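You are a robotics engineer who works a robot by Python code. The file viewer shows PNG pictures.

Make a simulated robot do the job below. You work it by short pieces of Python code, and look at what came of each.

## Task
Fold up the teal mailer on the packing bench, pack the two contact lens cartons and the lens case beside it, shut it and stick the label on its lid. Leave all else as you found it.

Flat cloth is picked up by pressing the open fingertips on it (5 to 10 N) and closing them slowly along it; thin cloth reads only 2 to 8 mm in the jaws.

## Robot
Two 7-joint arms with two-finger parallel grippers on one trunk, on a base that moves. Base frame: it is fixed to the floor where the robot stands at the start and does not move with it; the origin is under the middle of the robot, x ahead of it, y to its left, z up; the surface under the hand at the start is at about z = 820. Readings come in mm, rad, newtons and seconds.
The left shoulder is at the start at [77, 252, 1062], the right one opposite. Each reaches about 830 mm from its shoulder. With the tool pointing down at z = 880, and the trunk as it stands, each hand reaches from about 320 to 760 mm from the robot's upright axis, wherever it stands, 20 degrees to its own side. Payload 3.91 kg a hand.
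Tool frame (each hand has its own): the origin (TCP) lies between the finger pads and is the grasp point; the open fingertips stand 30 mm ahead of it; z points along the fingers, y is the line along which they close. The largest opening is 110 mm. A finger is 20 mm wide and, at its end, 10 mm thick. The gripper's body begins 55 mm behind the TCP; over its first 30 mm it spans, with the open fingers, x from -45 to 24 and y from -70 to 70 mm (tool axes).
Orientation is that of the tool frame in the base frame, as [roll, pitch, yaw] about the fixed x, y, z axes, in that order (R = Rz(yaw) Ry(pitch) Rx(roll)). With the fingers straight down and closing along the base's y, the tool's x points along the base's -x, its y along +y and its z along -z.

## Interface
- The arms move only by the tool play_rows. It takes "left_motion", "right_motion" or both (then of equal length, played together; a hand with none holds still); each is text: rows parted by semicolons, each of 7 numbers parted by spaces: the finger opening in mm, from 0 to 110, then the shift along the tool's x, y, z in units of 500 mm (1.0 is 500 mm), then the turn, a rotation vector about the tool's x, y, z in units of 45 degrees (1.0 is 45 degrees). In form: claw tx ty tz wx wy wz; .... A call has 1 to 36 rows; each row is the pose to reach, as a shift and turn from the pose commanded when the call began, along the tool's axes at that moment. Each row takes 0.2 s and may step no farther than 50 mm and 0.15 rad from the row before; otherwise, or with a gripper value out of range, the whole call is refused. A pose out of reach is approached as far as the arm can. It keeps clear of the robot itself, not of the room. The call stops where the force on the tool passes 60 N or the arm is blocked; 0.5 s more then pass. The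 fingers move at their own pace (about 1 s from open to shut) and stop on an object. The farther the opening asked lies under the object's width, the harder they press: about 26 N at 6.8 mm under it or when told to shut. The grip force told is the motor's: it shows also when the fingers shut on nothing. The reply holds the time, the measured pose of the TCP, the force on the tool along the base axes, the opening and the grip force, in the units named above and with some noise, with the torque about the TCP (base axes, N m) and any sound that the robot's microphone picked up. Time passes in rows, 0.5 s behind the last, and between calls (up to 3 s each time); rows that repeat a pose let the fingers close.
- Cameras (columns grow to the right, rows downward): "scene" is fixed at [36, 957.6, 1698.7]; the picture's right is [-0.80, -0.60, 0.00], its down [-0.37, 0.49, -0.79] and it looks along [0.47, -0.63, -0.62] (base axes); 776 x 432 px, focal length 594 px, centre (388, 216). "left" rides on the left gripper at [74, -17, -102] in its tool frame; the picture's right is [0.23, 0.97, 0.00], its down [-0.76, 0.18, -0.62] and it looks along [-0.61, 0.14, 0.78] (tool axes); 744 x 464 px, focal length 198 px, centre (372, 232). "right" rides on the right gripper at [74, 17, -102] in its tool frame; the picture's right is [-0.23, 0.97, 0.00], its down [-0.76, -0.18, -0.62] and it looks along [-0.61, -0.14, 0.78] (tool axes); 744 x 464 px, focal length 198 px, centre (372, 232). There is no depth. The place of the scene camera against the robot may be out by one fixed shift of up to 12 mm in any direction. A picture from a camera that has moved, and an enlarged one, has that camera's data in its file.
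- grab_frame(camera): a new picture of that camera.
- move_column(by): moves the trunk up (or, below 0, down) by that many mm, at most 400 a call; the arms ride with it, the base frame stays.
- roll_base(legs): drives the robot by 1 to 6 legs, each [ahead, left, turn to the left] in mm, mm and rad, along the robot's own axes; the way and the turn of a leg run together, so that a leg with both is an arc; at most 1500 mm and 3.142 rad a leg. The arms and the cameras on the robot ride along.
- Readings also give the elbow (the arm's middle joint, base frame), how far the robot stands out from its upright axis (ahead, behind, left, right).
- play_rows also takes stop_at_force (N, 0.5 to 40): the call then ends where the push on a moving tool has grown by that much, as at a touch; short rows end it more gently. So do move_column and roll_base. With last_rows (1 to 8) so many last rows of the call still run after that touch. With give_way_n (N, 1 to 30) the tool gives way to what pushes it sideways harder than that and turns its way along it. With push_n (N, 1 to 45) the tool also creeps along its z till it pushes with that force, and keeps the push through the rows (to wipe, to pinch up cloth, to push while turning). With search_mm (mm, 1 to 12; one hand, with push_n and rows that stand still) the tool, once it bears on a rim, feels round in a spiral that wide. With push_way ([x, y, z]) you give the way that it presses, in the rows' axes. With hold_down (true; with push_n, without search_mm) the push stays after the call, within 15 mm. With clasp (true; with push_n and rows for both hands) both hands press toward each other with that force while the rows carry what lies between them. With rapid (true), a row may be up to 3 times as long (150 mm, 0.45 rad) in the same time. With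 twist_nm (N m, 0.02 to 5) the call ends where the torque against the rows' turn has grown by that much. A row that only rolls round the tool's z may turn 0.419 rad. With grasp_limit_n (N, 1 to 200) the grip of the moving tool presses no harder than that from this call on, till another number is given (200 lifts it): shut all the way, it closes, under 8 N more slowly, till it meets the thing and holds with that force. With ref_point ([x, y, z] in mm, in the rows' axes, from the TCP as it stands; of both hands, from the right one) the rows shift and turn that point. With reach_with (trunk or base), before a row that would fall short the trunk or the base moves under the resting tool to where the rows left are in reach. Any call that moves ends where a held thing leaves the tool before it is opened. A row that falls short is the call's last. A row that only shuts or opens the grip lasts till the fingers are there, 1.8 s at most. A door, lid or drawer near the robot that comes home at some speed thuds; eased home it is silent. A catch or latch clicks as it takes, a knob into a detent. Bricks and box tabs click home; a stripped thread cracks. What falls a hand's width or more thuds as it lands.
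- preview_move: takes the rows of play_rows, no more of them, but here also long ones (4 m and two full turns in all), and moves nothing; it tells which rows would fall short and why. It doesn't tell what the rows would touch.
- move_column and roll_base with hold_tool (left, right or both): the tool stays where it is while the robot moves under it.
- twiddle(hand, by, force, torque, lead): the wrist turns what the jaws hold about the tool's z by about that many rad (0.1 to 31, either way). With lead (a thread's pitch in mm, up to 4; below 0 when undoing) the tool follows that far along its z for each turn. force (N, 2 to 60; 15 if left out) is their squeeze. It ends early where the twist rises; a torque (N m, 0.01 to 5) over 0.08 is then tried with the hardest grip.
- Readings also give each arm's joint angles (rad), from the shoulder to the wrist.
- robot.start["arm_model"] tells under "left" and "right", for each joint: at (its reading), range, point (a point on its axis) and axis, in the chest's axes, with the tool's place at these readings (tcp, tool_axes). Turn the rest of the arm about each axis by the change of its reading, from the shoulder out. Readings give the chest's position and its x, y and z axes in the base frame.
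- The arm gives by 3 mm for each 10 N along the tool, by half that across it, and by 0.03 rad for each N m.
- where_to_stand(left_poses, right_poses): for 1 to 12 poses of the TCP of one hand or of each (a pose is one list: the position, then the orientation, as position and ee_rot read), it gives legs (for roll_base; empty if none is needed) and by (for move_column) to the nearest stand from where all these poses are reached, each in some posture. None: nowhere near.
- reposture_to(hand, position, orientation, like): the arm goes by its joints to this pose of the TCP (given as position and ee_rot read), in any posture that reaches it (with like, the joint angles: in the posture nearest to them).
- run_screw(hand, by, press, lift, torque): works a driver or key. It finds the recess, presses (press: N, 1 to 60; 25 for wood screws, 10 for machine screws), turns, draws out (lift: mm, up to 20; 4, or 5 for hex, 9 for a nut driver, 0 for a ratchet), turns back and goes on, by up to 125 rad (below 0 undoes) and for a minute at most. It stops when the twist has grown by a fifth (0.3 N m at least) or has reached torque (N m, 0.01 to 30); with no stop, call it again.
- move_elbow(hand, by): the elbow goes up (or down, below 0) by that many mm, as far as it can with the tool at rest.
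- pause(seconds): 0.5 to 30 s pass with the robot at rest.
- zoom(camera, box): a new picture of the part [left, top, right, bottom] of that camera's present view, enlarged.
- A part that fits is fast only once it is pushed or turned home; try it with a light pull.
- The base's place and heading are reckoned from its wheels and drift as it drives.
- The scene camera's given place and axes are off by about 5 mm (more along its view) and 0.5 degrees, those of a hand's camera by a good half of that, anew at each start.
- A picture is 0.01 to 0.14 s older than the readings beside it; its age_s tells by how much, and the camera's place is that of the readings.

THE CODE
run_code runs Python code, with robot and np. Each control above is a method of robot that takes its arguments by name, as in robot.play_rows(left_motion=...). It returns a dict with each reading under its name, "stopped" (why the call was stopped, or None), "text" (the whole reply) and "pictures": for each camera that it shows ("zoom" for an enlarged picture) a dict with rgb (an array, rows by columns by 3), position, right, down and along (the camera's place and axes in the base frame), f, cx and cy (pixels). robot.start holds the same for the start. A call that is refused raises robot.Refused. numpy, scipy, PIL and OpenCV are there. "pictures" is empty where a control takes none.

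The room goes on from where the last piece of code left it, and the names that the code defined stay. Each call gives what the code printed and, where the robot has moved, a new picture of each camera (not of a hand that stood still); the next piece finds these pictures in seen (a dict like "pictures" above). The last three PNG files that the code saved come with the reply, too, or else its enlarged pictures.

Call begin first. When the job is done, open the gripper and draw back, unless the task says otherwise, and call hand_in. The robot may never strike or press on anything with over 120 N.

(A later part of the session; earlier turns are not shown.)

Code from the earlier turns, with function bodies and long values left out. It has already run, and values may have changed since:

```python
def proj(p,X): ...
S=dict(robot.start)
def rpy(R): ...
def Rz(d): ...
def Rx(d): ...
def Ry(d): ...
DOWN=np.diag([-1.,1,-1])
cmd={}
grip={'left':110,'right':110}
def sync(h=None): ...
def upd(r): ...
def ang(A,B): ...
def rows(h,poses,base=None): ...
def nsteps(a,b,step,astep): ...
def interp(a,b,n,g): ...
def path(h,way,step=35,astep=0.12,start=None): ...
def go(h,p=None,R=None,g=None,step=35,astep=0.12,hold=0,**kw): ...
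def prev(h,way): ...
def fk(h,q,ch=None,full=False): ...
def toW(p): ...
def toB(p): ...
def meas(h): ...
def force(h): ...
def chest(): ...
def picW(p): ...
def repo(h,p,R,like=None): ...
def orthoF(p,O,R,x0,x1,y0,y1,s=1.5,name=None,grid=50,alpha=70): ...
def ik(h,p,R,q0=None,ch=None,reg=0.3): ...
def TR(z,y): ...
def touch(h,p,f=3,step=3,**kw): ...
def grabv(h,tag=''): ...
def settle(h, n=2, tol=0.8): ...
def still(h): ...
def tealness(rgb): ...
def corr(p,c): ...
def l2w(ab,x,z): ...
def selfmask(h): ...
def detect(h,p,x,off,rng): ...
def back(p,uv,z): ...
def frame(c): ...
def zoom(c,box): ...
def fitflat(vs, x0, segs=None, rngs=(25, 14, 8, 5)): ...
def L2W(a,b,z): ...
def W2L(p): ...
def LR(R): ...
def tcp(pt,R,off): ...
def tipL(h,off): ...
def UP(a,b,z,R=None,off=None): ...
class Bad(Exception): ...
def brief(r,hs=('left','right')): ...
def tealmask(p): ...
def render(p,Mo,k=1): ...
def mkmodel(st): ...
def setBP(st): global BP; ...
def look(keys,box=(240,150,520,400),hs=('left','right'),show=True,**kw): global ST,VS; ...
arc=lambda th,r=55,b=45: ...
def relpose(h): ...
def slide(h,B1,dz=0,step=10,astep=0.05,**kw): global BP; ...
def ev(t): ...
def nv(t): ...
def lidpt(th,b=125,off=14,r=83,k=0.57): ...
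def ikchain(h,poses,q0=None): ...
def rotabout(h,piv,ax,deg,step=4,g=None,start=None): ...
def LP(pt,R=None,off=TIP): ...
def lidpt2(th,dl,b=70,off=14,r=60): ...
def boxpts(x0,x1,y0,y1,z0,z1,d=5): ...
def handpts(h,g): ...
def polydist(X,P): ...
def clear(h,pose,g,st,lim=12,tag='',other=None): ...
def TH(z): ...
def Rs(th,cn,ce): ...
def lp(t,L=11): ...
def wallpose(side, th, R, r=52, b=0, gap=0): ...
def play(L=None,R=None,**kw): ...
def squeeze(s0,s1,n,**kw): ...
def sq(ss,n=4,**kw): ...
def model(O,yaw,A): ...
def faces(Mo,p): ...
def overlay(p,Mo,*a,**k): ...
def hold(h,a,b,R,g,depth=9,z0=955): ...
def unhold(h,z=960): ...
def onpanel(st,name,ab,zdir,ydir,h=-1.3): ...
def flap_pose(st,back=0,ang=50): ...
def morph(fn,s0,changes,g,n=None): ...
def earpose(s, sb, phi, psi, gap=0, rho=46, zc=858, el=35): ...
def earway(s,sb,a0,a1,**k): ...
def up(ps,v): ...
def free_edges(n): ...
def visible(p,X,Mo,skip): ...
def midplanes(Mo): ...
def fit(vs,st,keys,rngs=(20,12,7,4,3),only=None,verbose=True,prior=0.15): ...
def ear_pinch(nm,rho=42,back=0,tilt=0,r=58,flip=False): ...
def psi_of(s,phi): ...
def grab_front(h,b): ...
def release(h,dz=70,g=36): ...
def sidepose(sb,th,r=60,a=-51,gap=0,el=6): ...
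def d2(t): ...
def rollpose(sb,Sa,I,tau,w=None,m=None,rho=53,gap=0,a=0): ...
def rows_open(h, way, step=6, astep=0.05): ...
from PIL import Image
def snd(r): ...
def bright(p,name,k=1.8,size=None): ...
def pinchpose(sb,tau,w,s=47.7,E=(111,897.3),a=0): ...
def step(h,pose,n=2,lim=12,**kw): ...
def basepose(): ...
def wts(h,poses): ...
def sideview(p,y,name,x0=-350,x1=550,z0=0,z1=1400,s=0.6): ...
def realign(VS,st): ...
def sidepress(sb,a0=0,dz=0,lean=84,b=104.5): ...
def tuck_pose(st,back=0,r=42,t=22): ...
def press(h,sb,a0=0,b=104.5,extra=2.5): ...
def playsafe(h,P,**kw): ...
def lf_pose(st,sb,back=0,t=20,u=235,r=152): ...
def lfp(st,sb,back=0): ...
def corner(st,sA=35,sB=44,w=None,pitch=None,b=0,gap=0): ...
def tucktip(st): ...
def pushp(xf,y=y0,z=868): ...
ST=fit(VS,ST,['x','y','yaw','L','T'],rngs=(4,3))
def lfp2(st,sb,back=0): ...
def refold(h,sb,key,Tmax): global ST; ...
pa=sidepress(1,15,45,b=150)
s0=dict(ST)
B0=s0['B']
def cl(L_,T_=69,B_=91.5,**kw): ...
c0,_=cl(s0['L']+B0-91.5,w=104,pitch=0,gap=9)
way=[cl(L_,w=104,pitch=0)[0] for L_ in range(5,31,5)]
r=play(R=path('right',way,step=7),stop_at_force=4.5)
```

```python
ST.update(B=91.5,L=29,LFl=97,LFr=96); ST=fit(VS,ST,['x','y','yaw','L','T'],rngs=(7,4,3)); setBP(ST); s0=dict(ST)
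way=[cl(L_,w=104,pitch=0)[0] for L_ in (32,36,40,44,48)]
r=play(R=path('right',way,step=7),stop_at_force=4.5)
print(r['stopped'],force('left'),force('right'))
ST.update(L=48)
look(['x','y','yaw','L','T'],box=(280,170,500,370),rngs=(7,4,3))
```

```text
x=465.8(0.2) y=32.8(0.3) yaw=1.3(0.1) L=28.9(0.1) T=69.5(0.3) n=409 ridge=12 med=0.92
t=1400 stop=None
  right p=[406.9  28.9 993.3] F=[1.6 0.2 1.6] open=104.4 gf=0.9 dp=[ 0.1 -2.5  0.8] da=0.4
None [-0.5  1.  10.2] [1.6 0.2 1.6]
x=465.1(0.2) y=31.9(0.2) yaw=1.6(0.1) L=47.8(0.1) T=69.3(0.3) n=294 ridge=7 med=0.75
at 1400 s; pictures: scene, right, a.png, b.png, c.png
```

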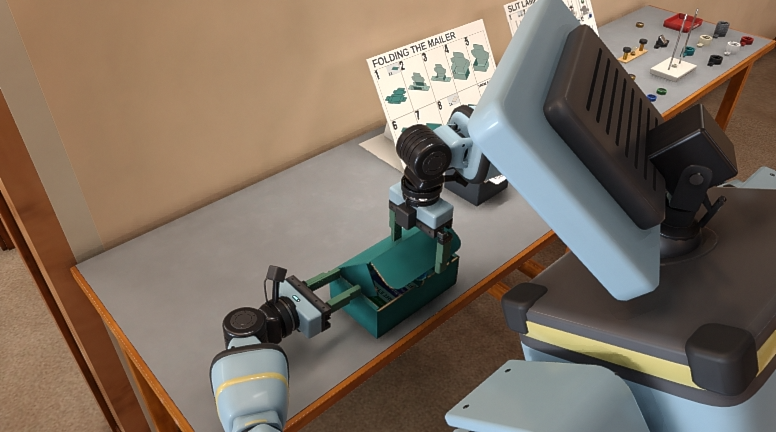

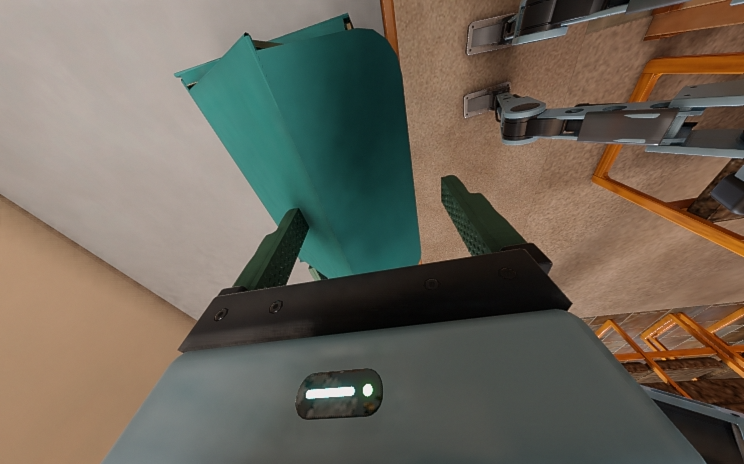

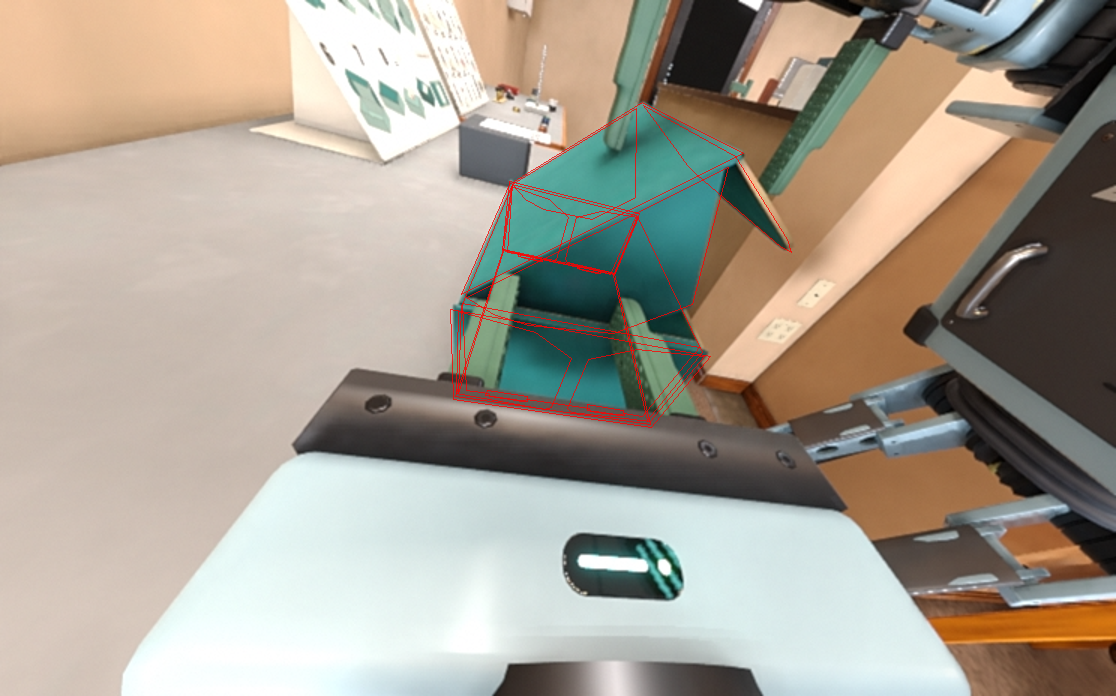

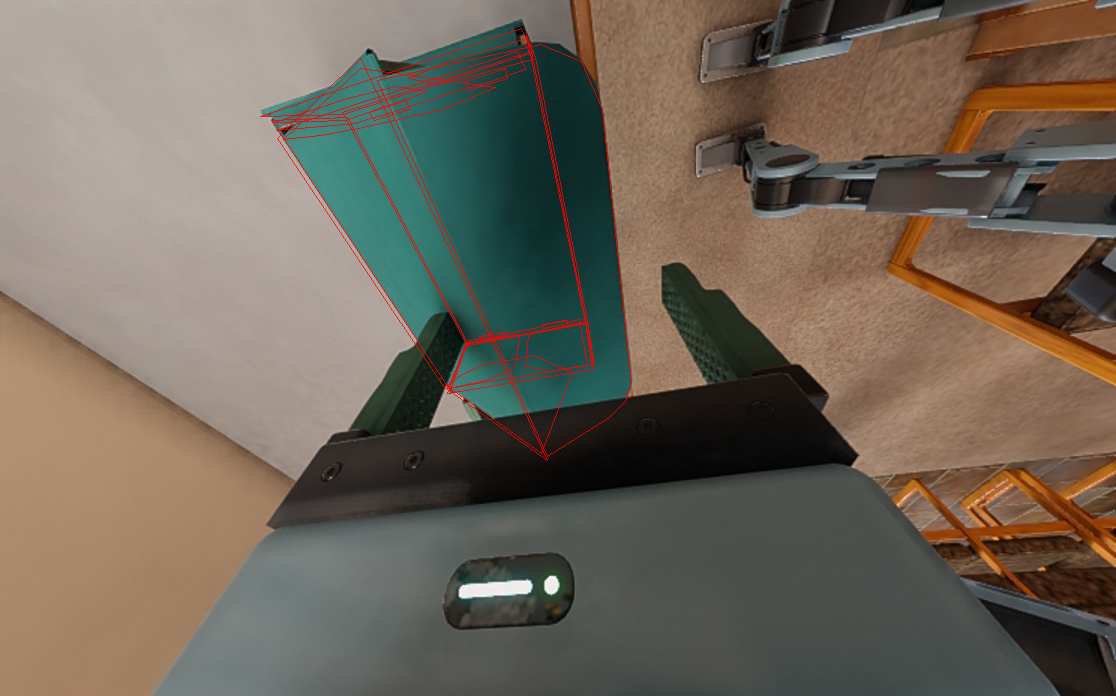

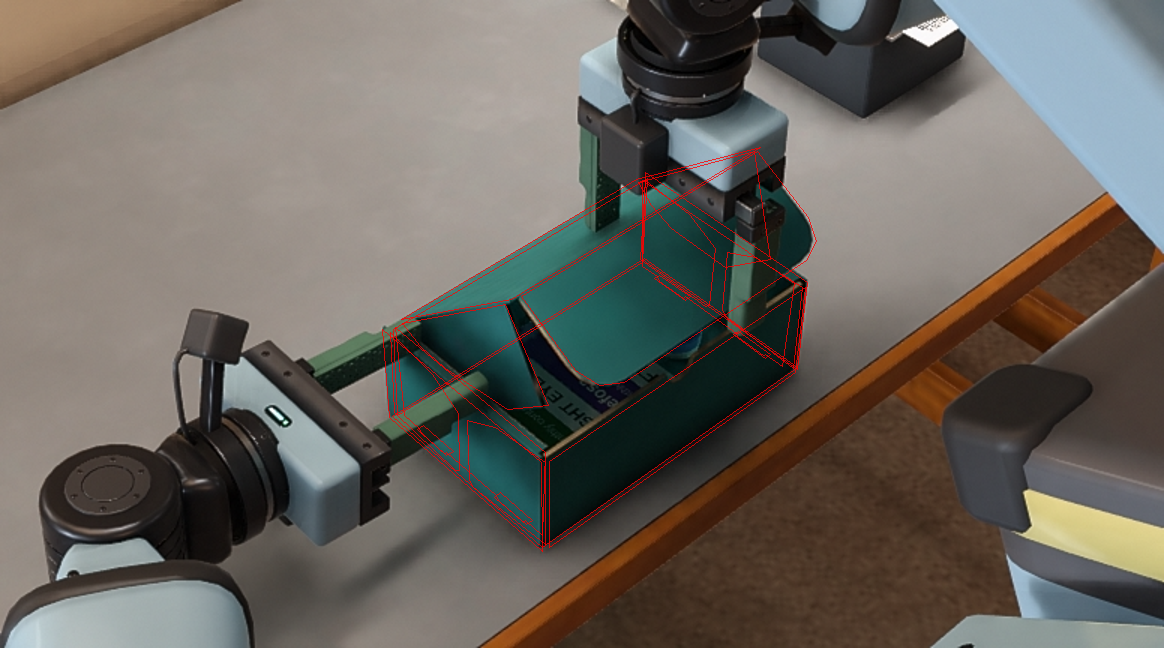

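```python
s0=dict(ST)
c,_=cl(49,69.3); print(c[2])
for w in (94,85,77,71):
    step('right',cl(48.5,w=w,pitch=0)[0],n=2)
for L_,T_ in [(49,73),(50,81),(51,88),(52,95),(53,101),(54,106.5)]:
    if not step('right',cl(L_,T_)[0],n=2,lim=8): break
ST.update(L=L_,T=T_)
look(['x','y','yaw','L','T','F'],box=(300,200,490,360),rngs=(7,4,3)); print(tucktip(ST),force('left'))
```

```text
67.00367884402874
g=94.0 open=94.8 gf=0.9 F [2.6 0.6 0.7] T [-0.02, -0.08, 0.01] [-54.6  -1.6 992. ] []
g=85.0 open=84.6 gf=0.3 F [ 0.3 -1.   1.7] T [-0.03, -0.09, -0.01] [-51.2  -1.8 992.1] []
g=77.0 open=76.7 gf=0.1 F [0.6 0.5 1.4] T [0.0, -0.08, 0.03] [-48.5  -2.5 990.8] []
g=71.0 open=70.8 gf=0.7 F [ 0.1 -1.5  1.5] T [-0.02, -0.07, 0.01] [-45.2  -1.8 991.1] []
g=65.6 open=65.6 gf=0.0 F [0.3 0.5 1.5] T [0.0, 0.05, 0.0] [-43.1  -1.7 989.6] []
g=62.4 open=62.9 gf=0.2 F [-0.5 -0.7  0.8] T [0.01, 0.06, -0.03] [-45.2  -1.6 984.5] []
g=59.4 open=60.0 gf=0.4 F [-2.9 -0.9  1.8] T [-0.02, 0.11, 0.03] [-48.   -1.  981.3] []
g=56.1 open=56.0 gf=0.3 F [-2.4  0.3  2.4] T [0.02, 0.08, 0.03] [-48.7  -2.8 976.4] []
g=53.2 open=53.5 gf=0.3 F [-2.  -0.3  0.8] T [0.01, 0.15, -0.01] [-50.8  -1.9 973. ] []
g=50.4 open=50.7 gf=0.6 F [-3.  -0.2  1.3] T [0.0, 0.12, -0.03] [-50.5  -2.1 969.4] []
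x=464.9(0.2) y=31.9(0.3) yaw=1.5(0.1) L=55.2(0.1) T=106.8(1.0) F=91.0(0.4) n=287 ridge=17 med=0.78
(array([-66. , 904.8]), array([-67.3, 895.2])) [-0.7  0.4  9.7]
at 1408 s; pictures: scene, right, a.png, b.png, c.png
```

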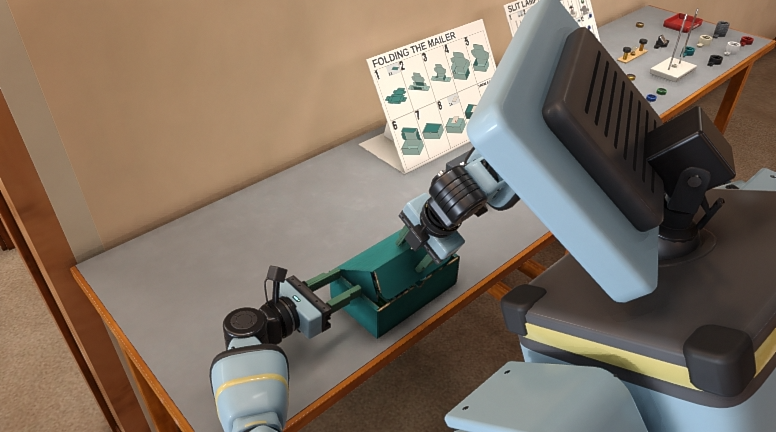

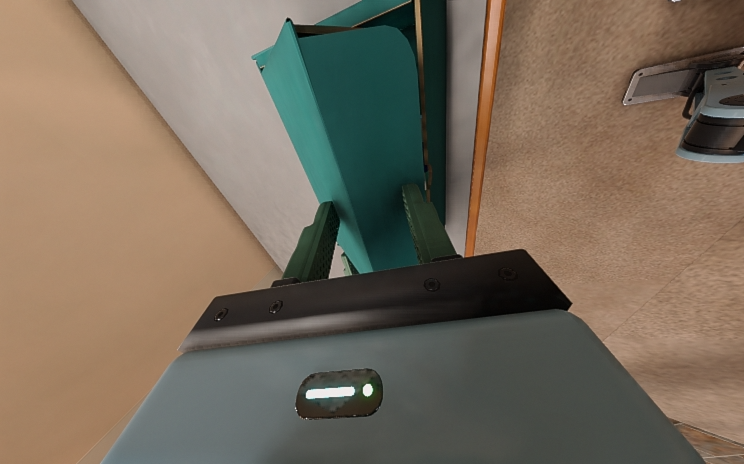

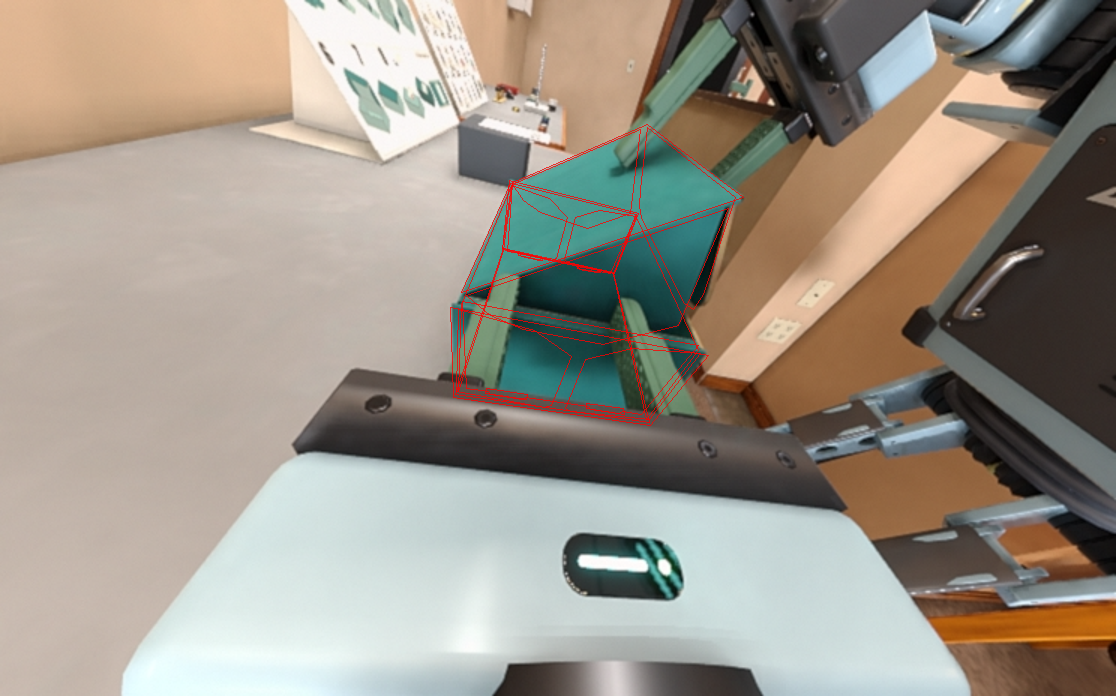

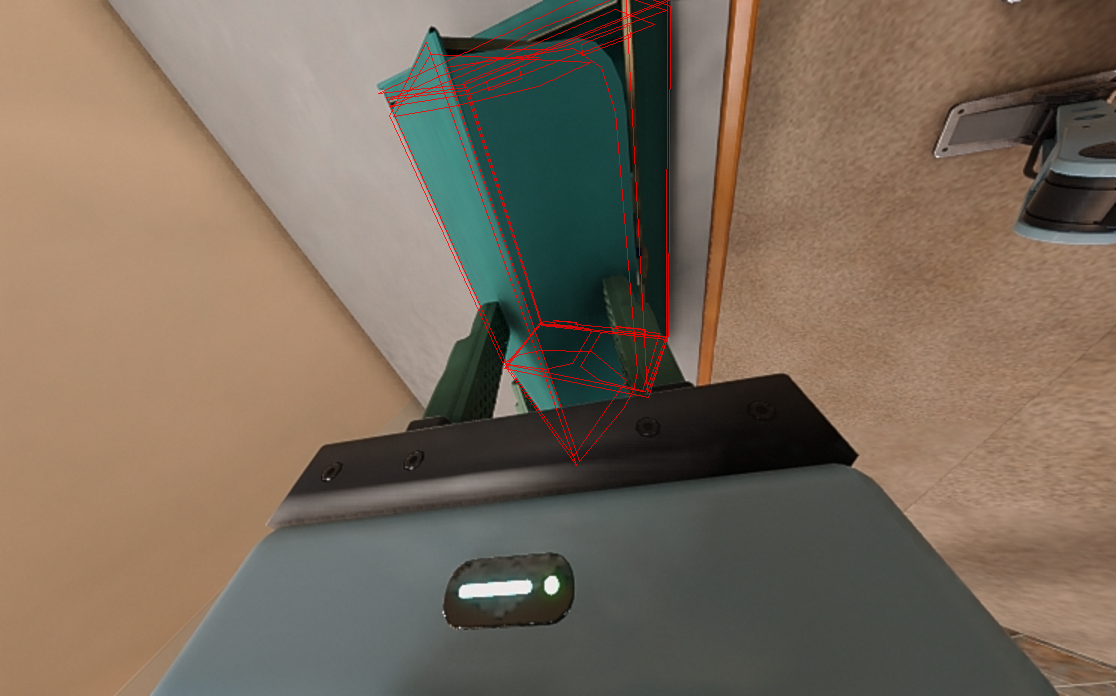

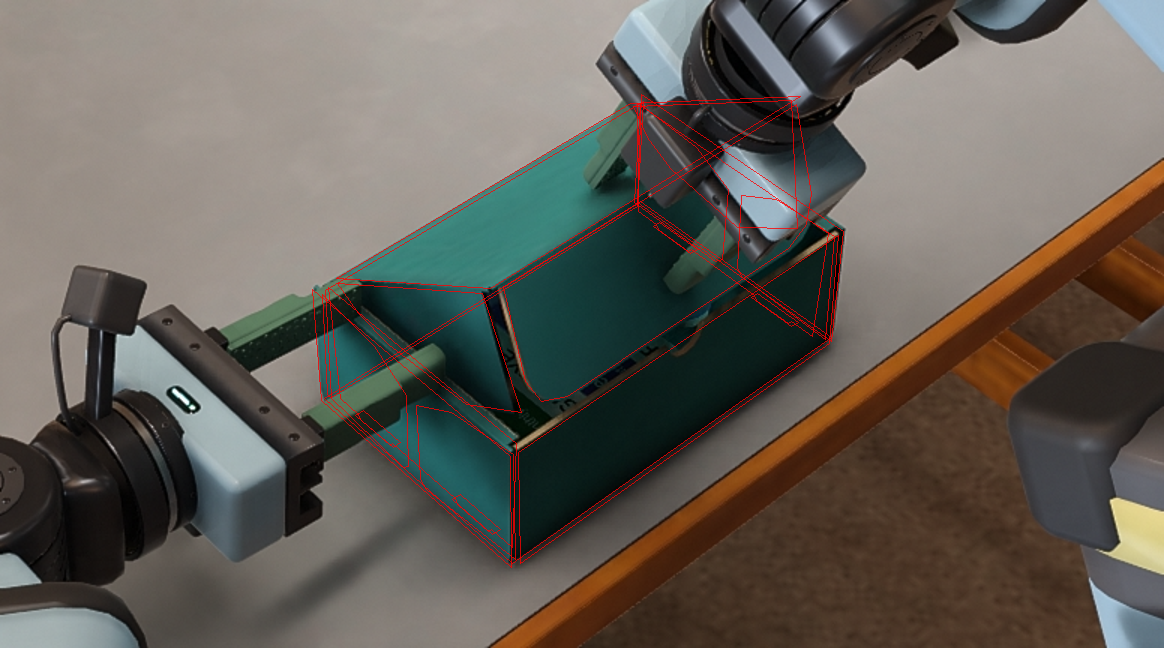

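```python
zr=zoom('right',(370,10,470,130)); bright(zr,'a.png',2.2,(1116,696))
zs=zoom('scene',(375,265,455,320)); bright(zs,'b.png',2.2,(1164,648))
zl=zoom('left',(420,150,520,250)); bright(zl,'c.png',1.8,(1116,696))
print(W2L(zr['position']),W2L(zs['position']),W2L(zl['position']))
```

```text
[-113.9  -77.8 1049.2] [-607.8  582.1 1691.6] [ 36.8 228.  994.4]
at 1408 s; pictures: a.png, b.png, c.png
```

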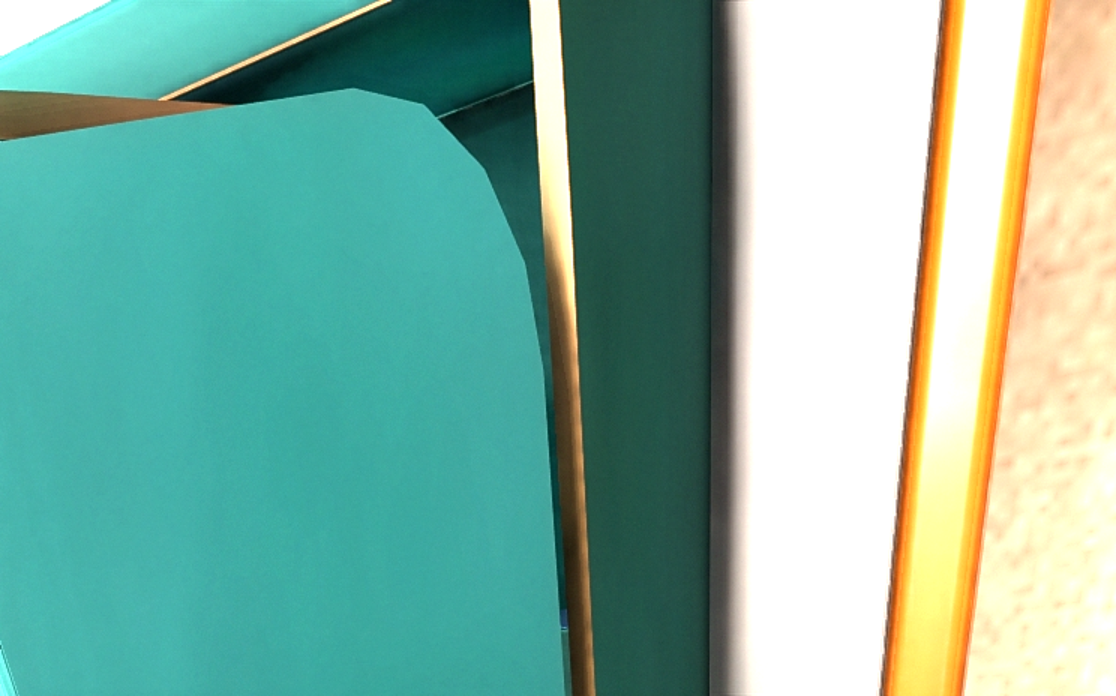

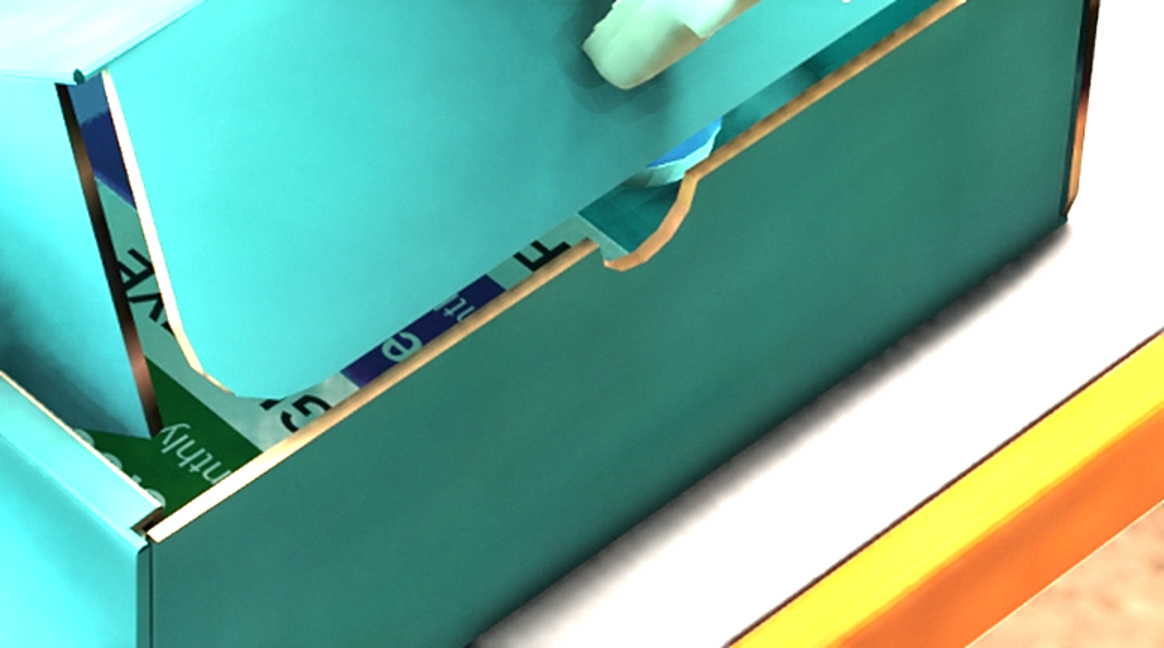

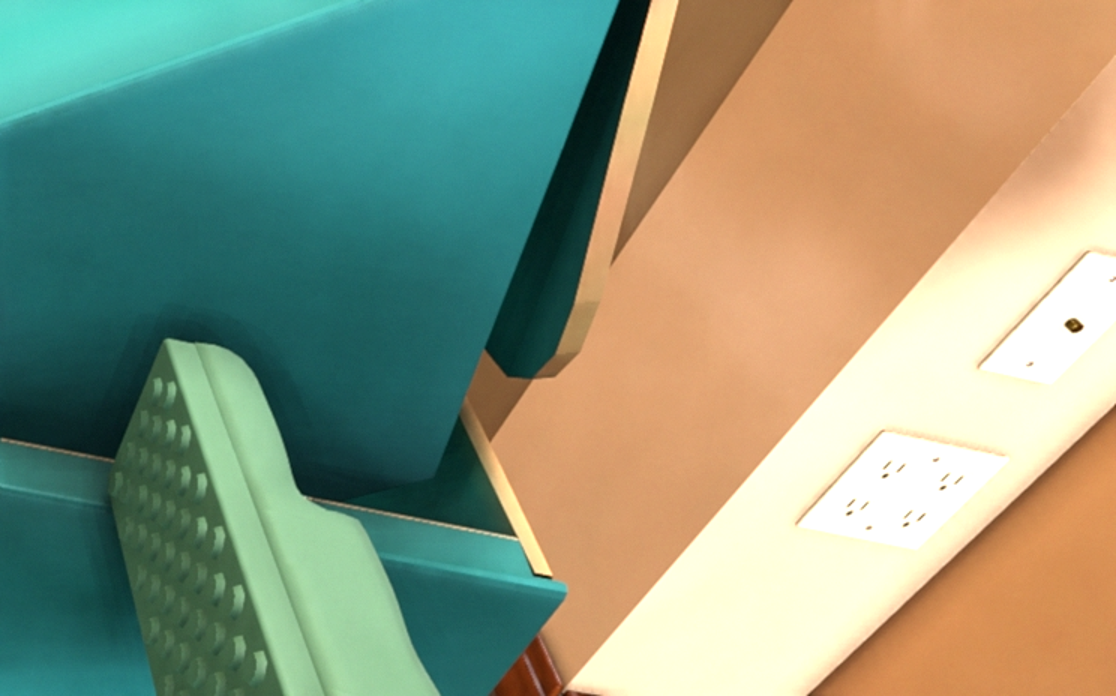

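```python
g_=grip['right']
def clw(L_,T_,w):
    # same finger spacing; only the place of the front fingertip matters
    (p,R,w0),s=cl(L_,T_); return (p+R[:,1]*np.sign(R[0,1])*(w0-w)/2*(-1),R,w)
print(cl(57,109.3)[0][2])
step('right',clw(55.3,108.5,g_),n=2); step('right',clw(57,109.3,g_),n=2)
zr=zoom('right',(370,10,470,130)); bright(zr,'a.png',2.2,(1116,696))
zs=zoom('scene',(375,265,455,320)); bright(zs,'b.png',2.2,(1164,648))
print(W2L(zr['position']))
```

```text
48.87146080552537
g=50.4 open=50.6 gf=0.5 F [-1.9 -0.1  1.9] T [-0.01, 0.09, 0.02] [-51.7  -1.6 966.4] []
g=50.4 open=50.7 gf=1.0 F [-2.6 -1.1  1.9] T [-0.06, 0.14, -0.02] [-52.7  -1.7 961.5] []
[-122.8  -77.2 1035.7]
at 1410 s; pictures: scene, right, a.png, b.png
```

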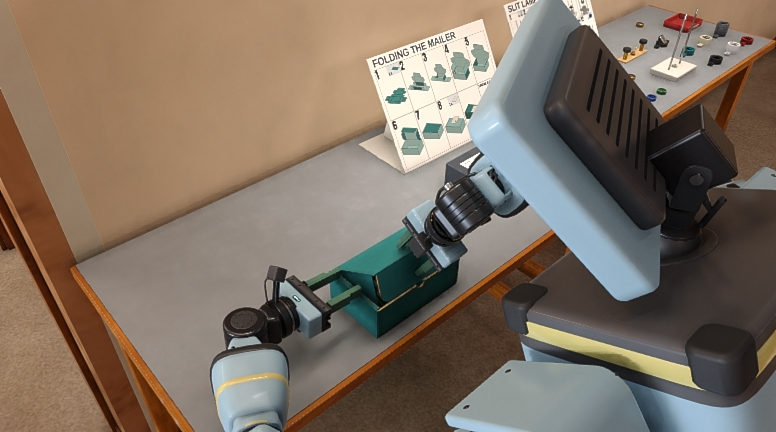

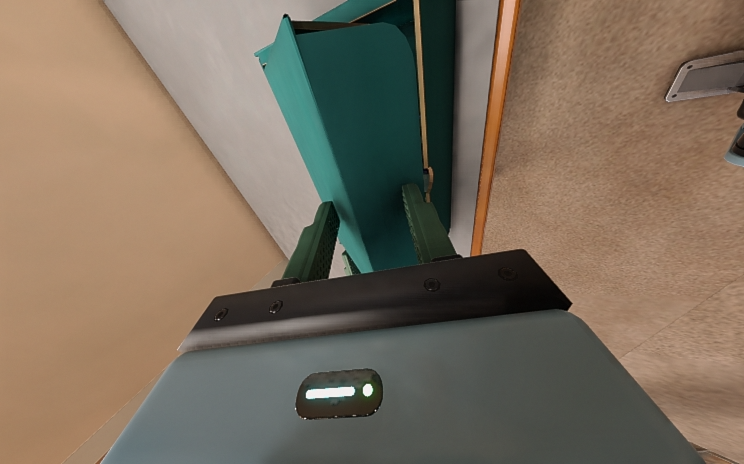

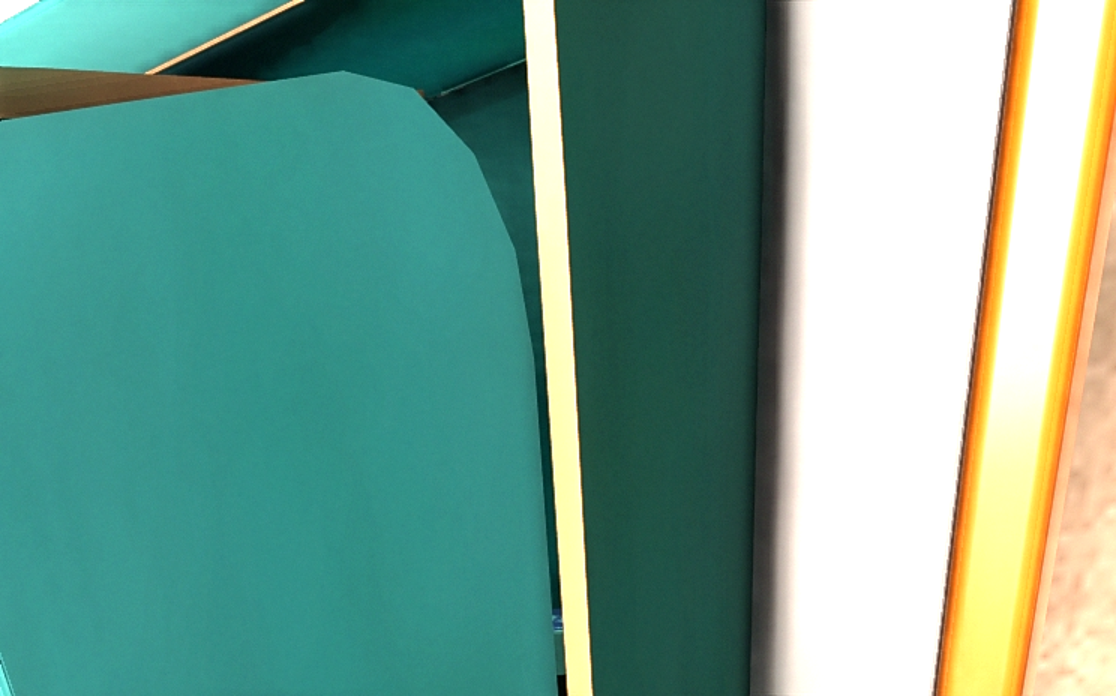

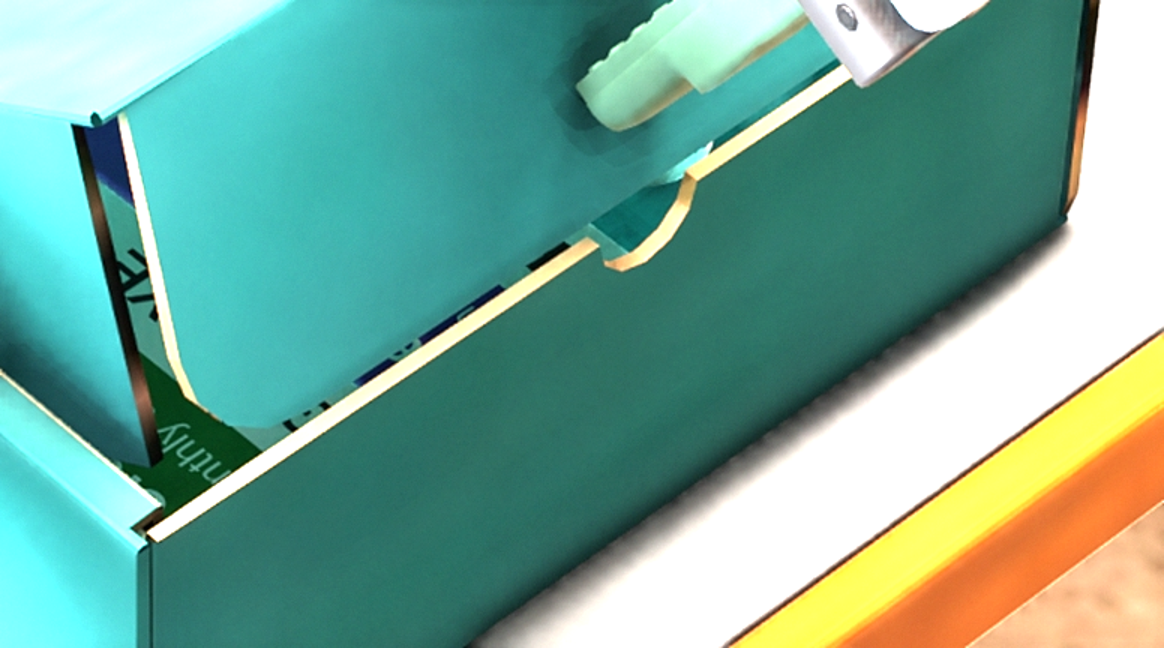

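```python
step('right',clw(57.3,110.8,g_),n=2)
r=playsafe('right',[clw(L_,111,g_) for L_ in (58.3,59.3,60.3)],stop_at_force=4); print(r['stopped'],force('right'),force('left'))
zr=zoom('right',(370,10,470,130)); bright(zr,'a.png',2.2,(1116,696))
zs=zoom('scene',(375,265,455,320)); bright(zs,'b.png',2.2,(1164,648))
```

```text
g=50.4 open=50.4 gf=0.2 F [-2.1 -0.4  1.2] T [-0.02, 0.09, -0.03] [-52.7  -1.7 961.4] []
t=1411 stop=None
  right p=[407.1  29.1 955.5] F=[-2.4 -0.1  1.4] open=50.4 gf=0.3 dp=[-2.5 -1.4 -0.4] da=0.5
None [-2.4 -0.1  1.4] [ 0.3  0.8 10.2]
at 1411 s; pictures: scene, right, a.png, b.png
```

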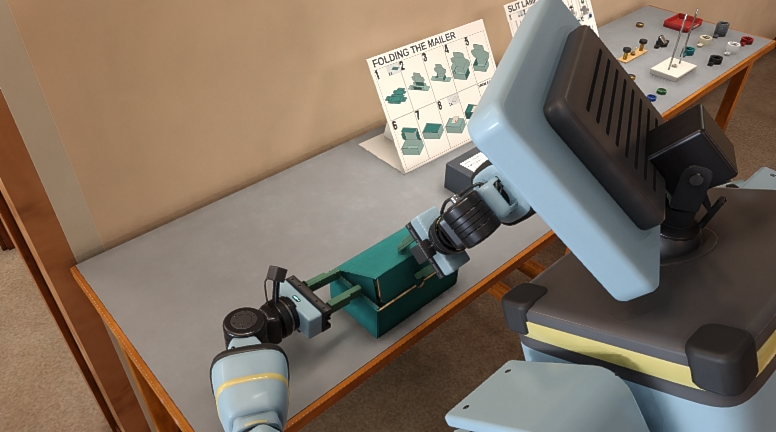

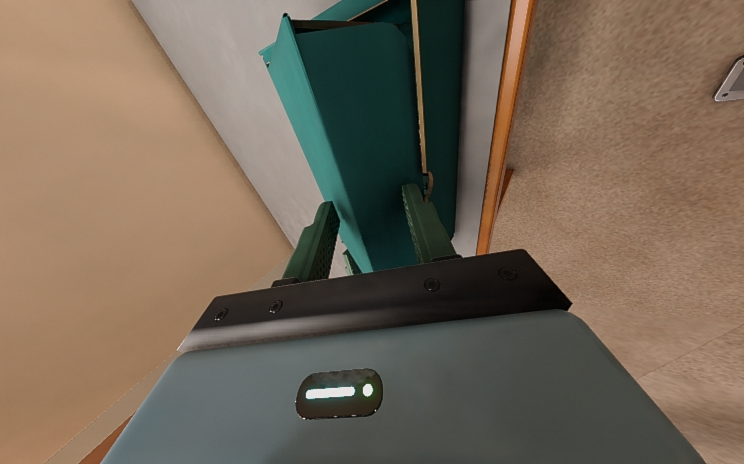

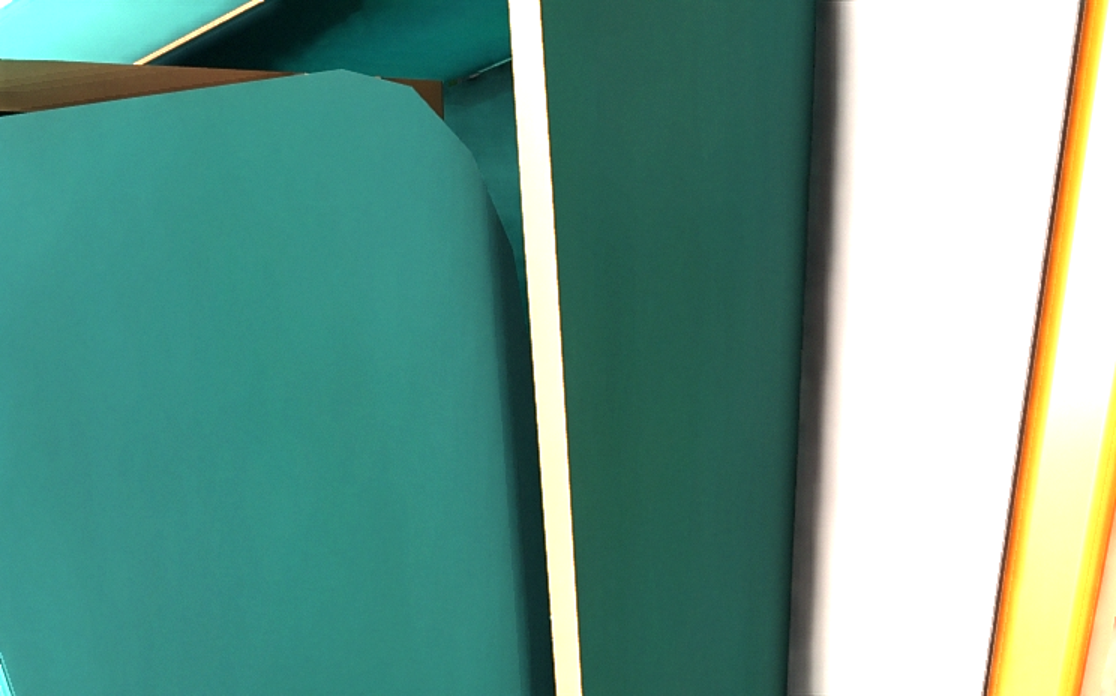

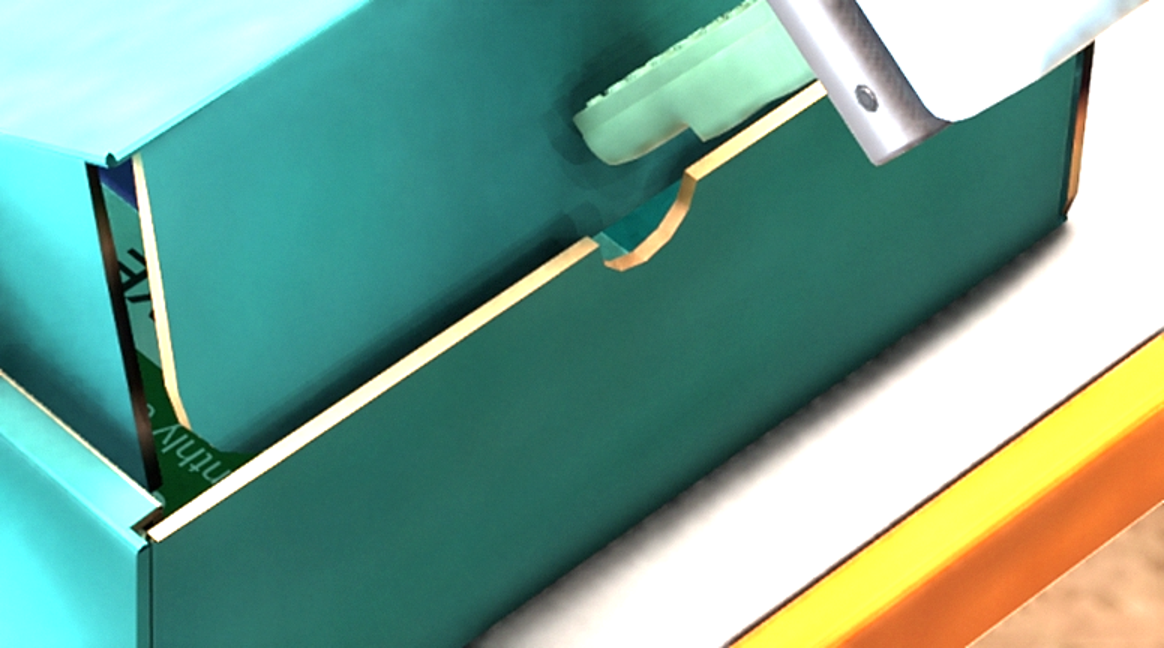

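```python
r=playsafe('right',[clw(L_,110,g_) for L_ in (61.5,63,64.5)],stop_at_force=4); print(r['stopped'],force('right'),force('left'))
assert not r['stopped']
for L_,w,pt in [(65,55,36),(65.3,61,32),(65.6,68,26),(66,76,20),(66.3,84,14),(66.6,92,8),(67,98,3)]:
    if not step('right',cl(L_,105,w=w,pitch=pt)[0],n=2,lim=7): break
ST.update(L=67,T=104)
look(['x','y','yaw','L'],box=(300,200,490,360),rngs=(7,4,3))
```

```text
t=1412 stop=None
  right p=[404.3  29.4 947.2] F=[-1.5  0.6  0.9] open=50.7 gf=0.3 dp=[-1.  -1.   0.4] da=0.6
None [-1.5  0.6  0.9] [-0.4  0.5 10.2]
g=55.0 open=55.0 gf=1.8 F [1.7 0.7 0.8] T [-0.06, -0.09, 0.0] [-62.1  -2.  946.7] []
g=61.0 open=61.2 gf=1.1 F [0.5 0.5 2.1] T [-0.05, -0.09, 0.0] [-65.2  -3.1 946.5] []
g=68.0 open=68.2 gf=0.9 F [0.5 0.1 2.2] T [-0.06, -0.08, -0.01] [-68.1  -1.1 948.6] []
g=76.0 open=76.0 gf=0.1 F [0.3 0.4 2. ] T [-0.02, -0.1, 0.01] [-72.1  -1.3 950.7] []
g=84.0 open=83.9 gf=0.1 F [0.  0.3 0. ] T [-0.03, 0.0, -0.04] [-73.6  -2.2 953.8] []
g=92.0 open=92.3 gf=0.7 F [1.4 0.5 1.4] T [0.0, -0.12, -0.02] [-74.9  -1.7 958.2] []
g=98.0 open=98.2 gf=1.0 F [ 0.2 -0.7  1.1] T [-0.02, -0.08, -0.01] [-75.4  -2.1 961.4] []
x=465.4(0.2) y=30.7(0.2) yaw=0.9(0.1) L=67.7(0.1) n=300 ridge=29 med=0.80
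at 1418 s; pictures: scene, right, a.png, b.png, c.png
```

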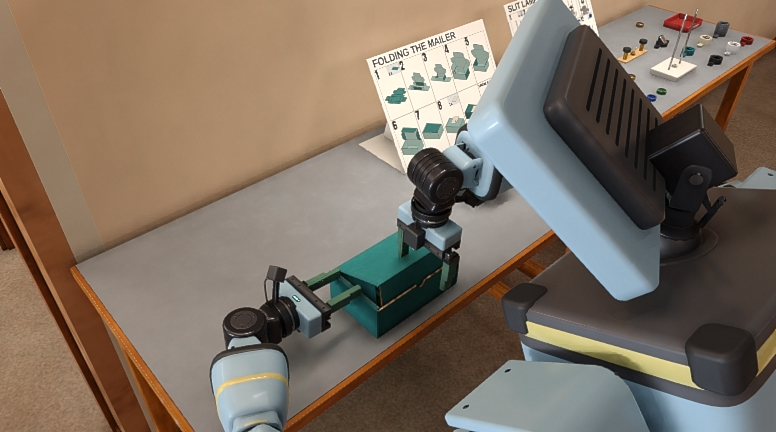

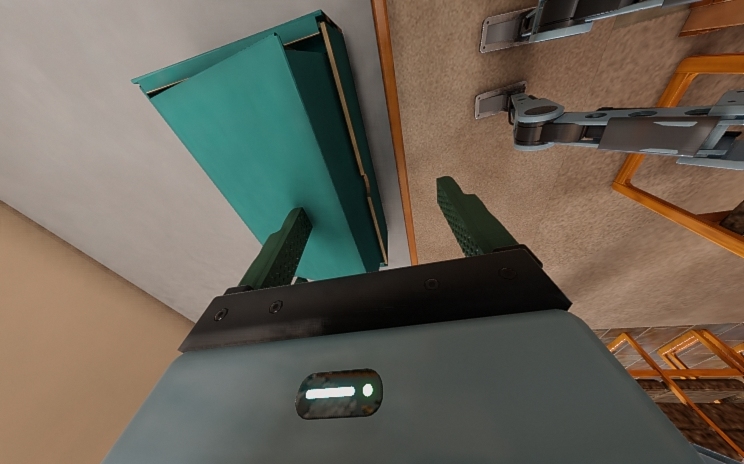

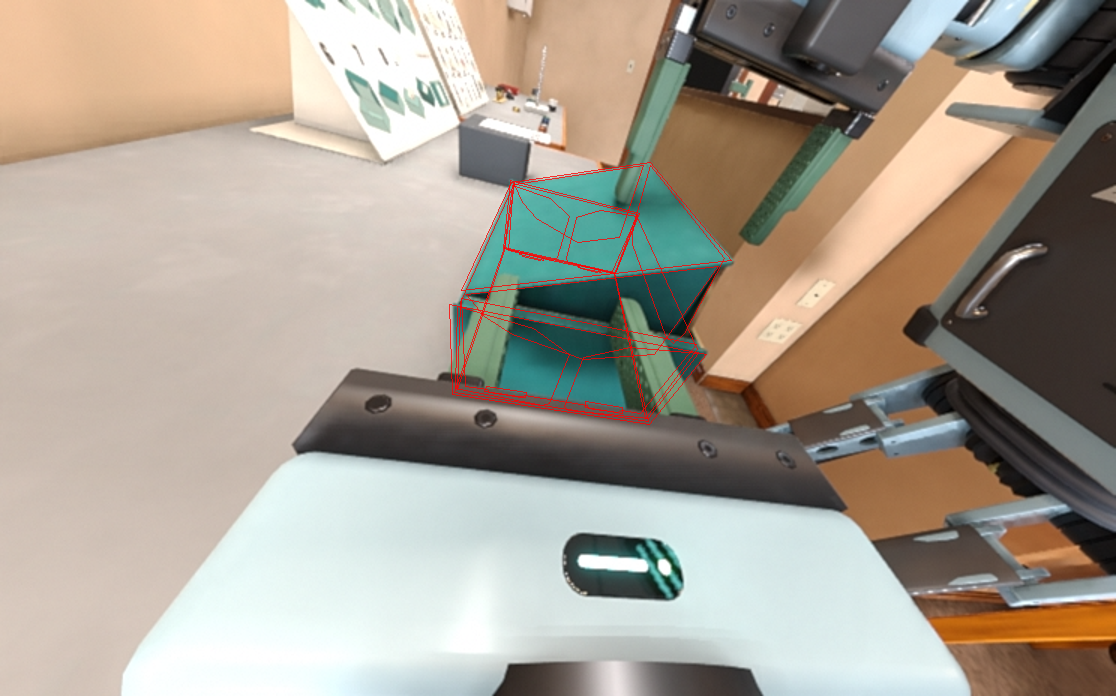

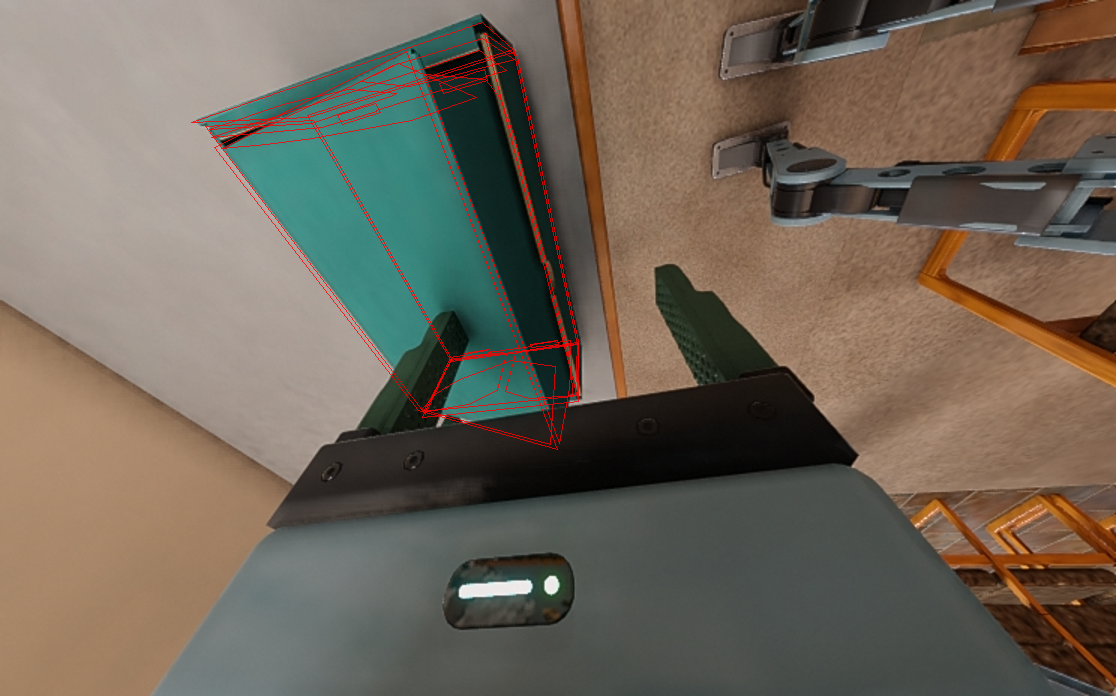

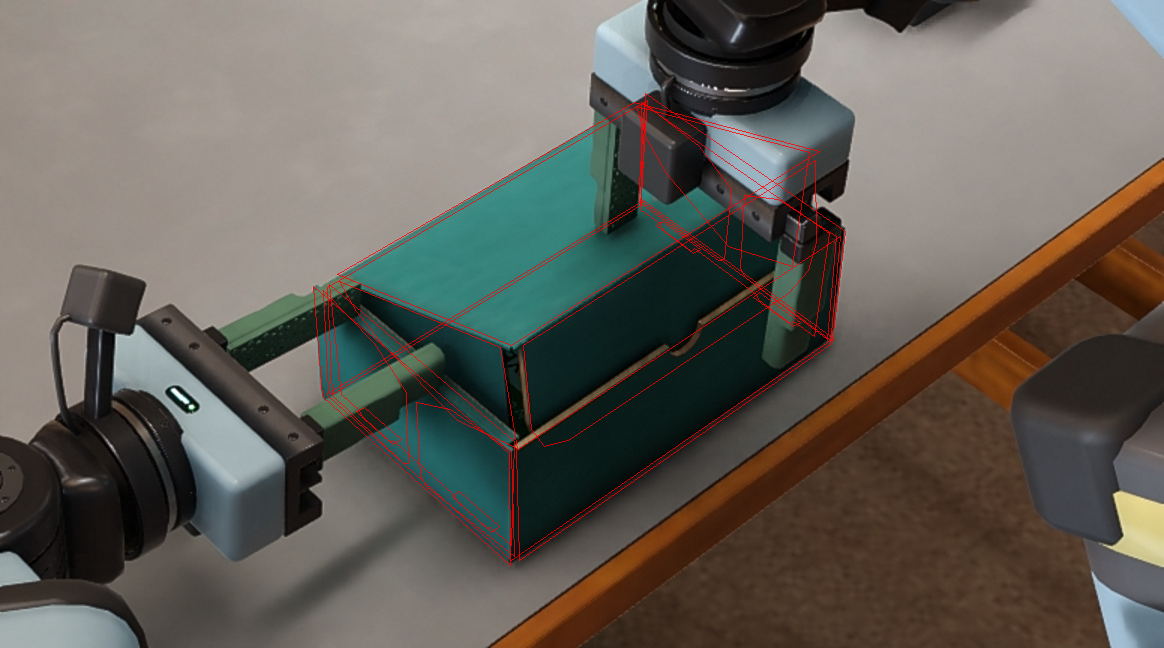

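```python
print(ST); print(s0)
print(meas('right')); print(force('right'), force('left'))
```

```text
{'x': 465.37076115393904, 'y': 30.71319837930824, 'yaw': 0.9065677350506716, 'F': 90.97010786050697, 'z': 0, 'pitch': 0, 'B': 91.5, 'L': 67.67751761017955, 'LFl': 97, 'T': 104, 'pv': 1.0, 'FEl': 87.5, 'FEr': 88, 'BEl': 88.5, 'BEr': 89, 'Sl': 90, 'Il': 180, 'Sr': 90, 'roll': 0, 'Ir': 180, 'LFr': 96}
{'x': 465.1076756302284, 'y': 31.90406028453848, 'yaw': 1.5572600367838512, 'F': 89.66380757074124, 'z': 0, 'pitch': 0, 'B': 91.5, 'L': 47.795436741120966, 'LFl': 97, 'T': 69.28856320133927, 'pv': 1.0, 'FEl': 87.5, 'FEr': 88, 'BEl': 88.5, 'BEr': 89, 'Sl': 90, 'Il': 180, 'Sr': 90, 'roll': 0, 'Ir': 180, 'LFr': 96}
(array([389.5,  27.9, 961.3]), array([[ 0. , -1. ,  0.1],
       [-1. , -0. ,  0. ],
       [ 0. , -0.1, -1. ]]))
[ 0.2 -0.4  1.8] [ 0.3  1.1 10.5]
at 1418 s; pictures: none, as the robot has not moved
```

```python
look([],show=True)
for L_ in (67,70,75,80,85,88.5,90.5):
    for T_ in (105,):
        p,s=cl(L_,T_,w=98,pitch=0); print(L_,np.round(W2L(p[0]),1),p[2])
print(np.round(W2L(meas('right')[0]),1))
```

```text
67 [-73.7   0.  964.6] 98.0
70 [-75.6  -0.  959.8] 98.0
75 [-78.1   0.  951.5] 98.0
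80 [-79.9   0.  943. ] 98.0
85 [-80.9   0.  934.3] 98.0
88.5 [-81.2  -0.  928.3] 98.0
90.5 [-81.2  -0.  924.8] 98.0
[-76.9  -1.5 960.5]
at 1418 s; pictures: scene, a.png, b.png, c.png
```

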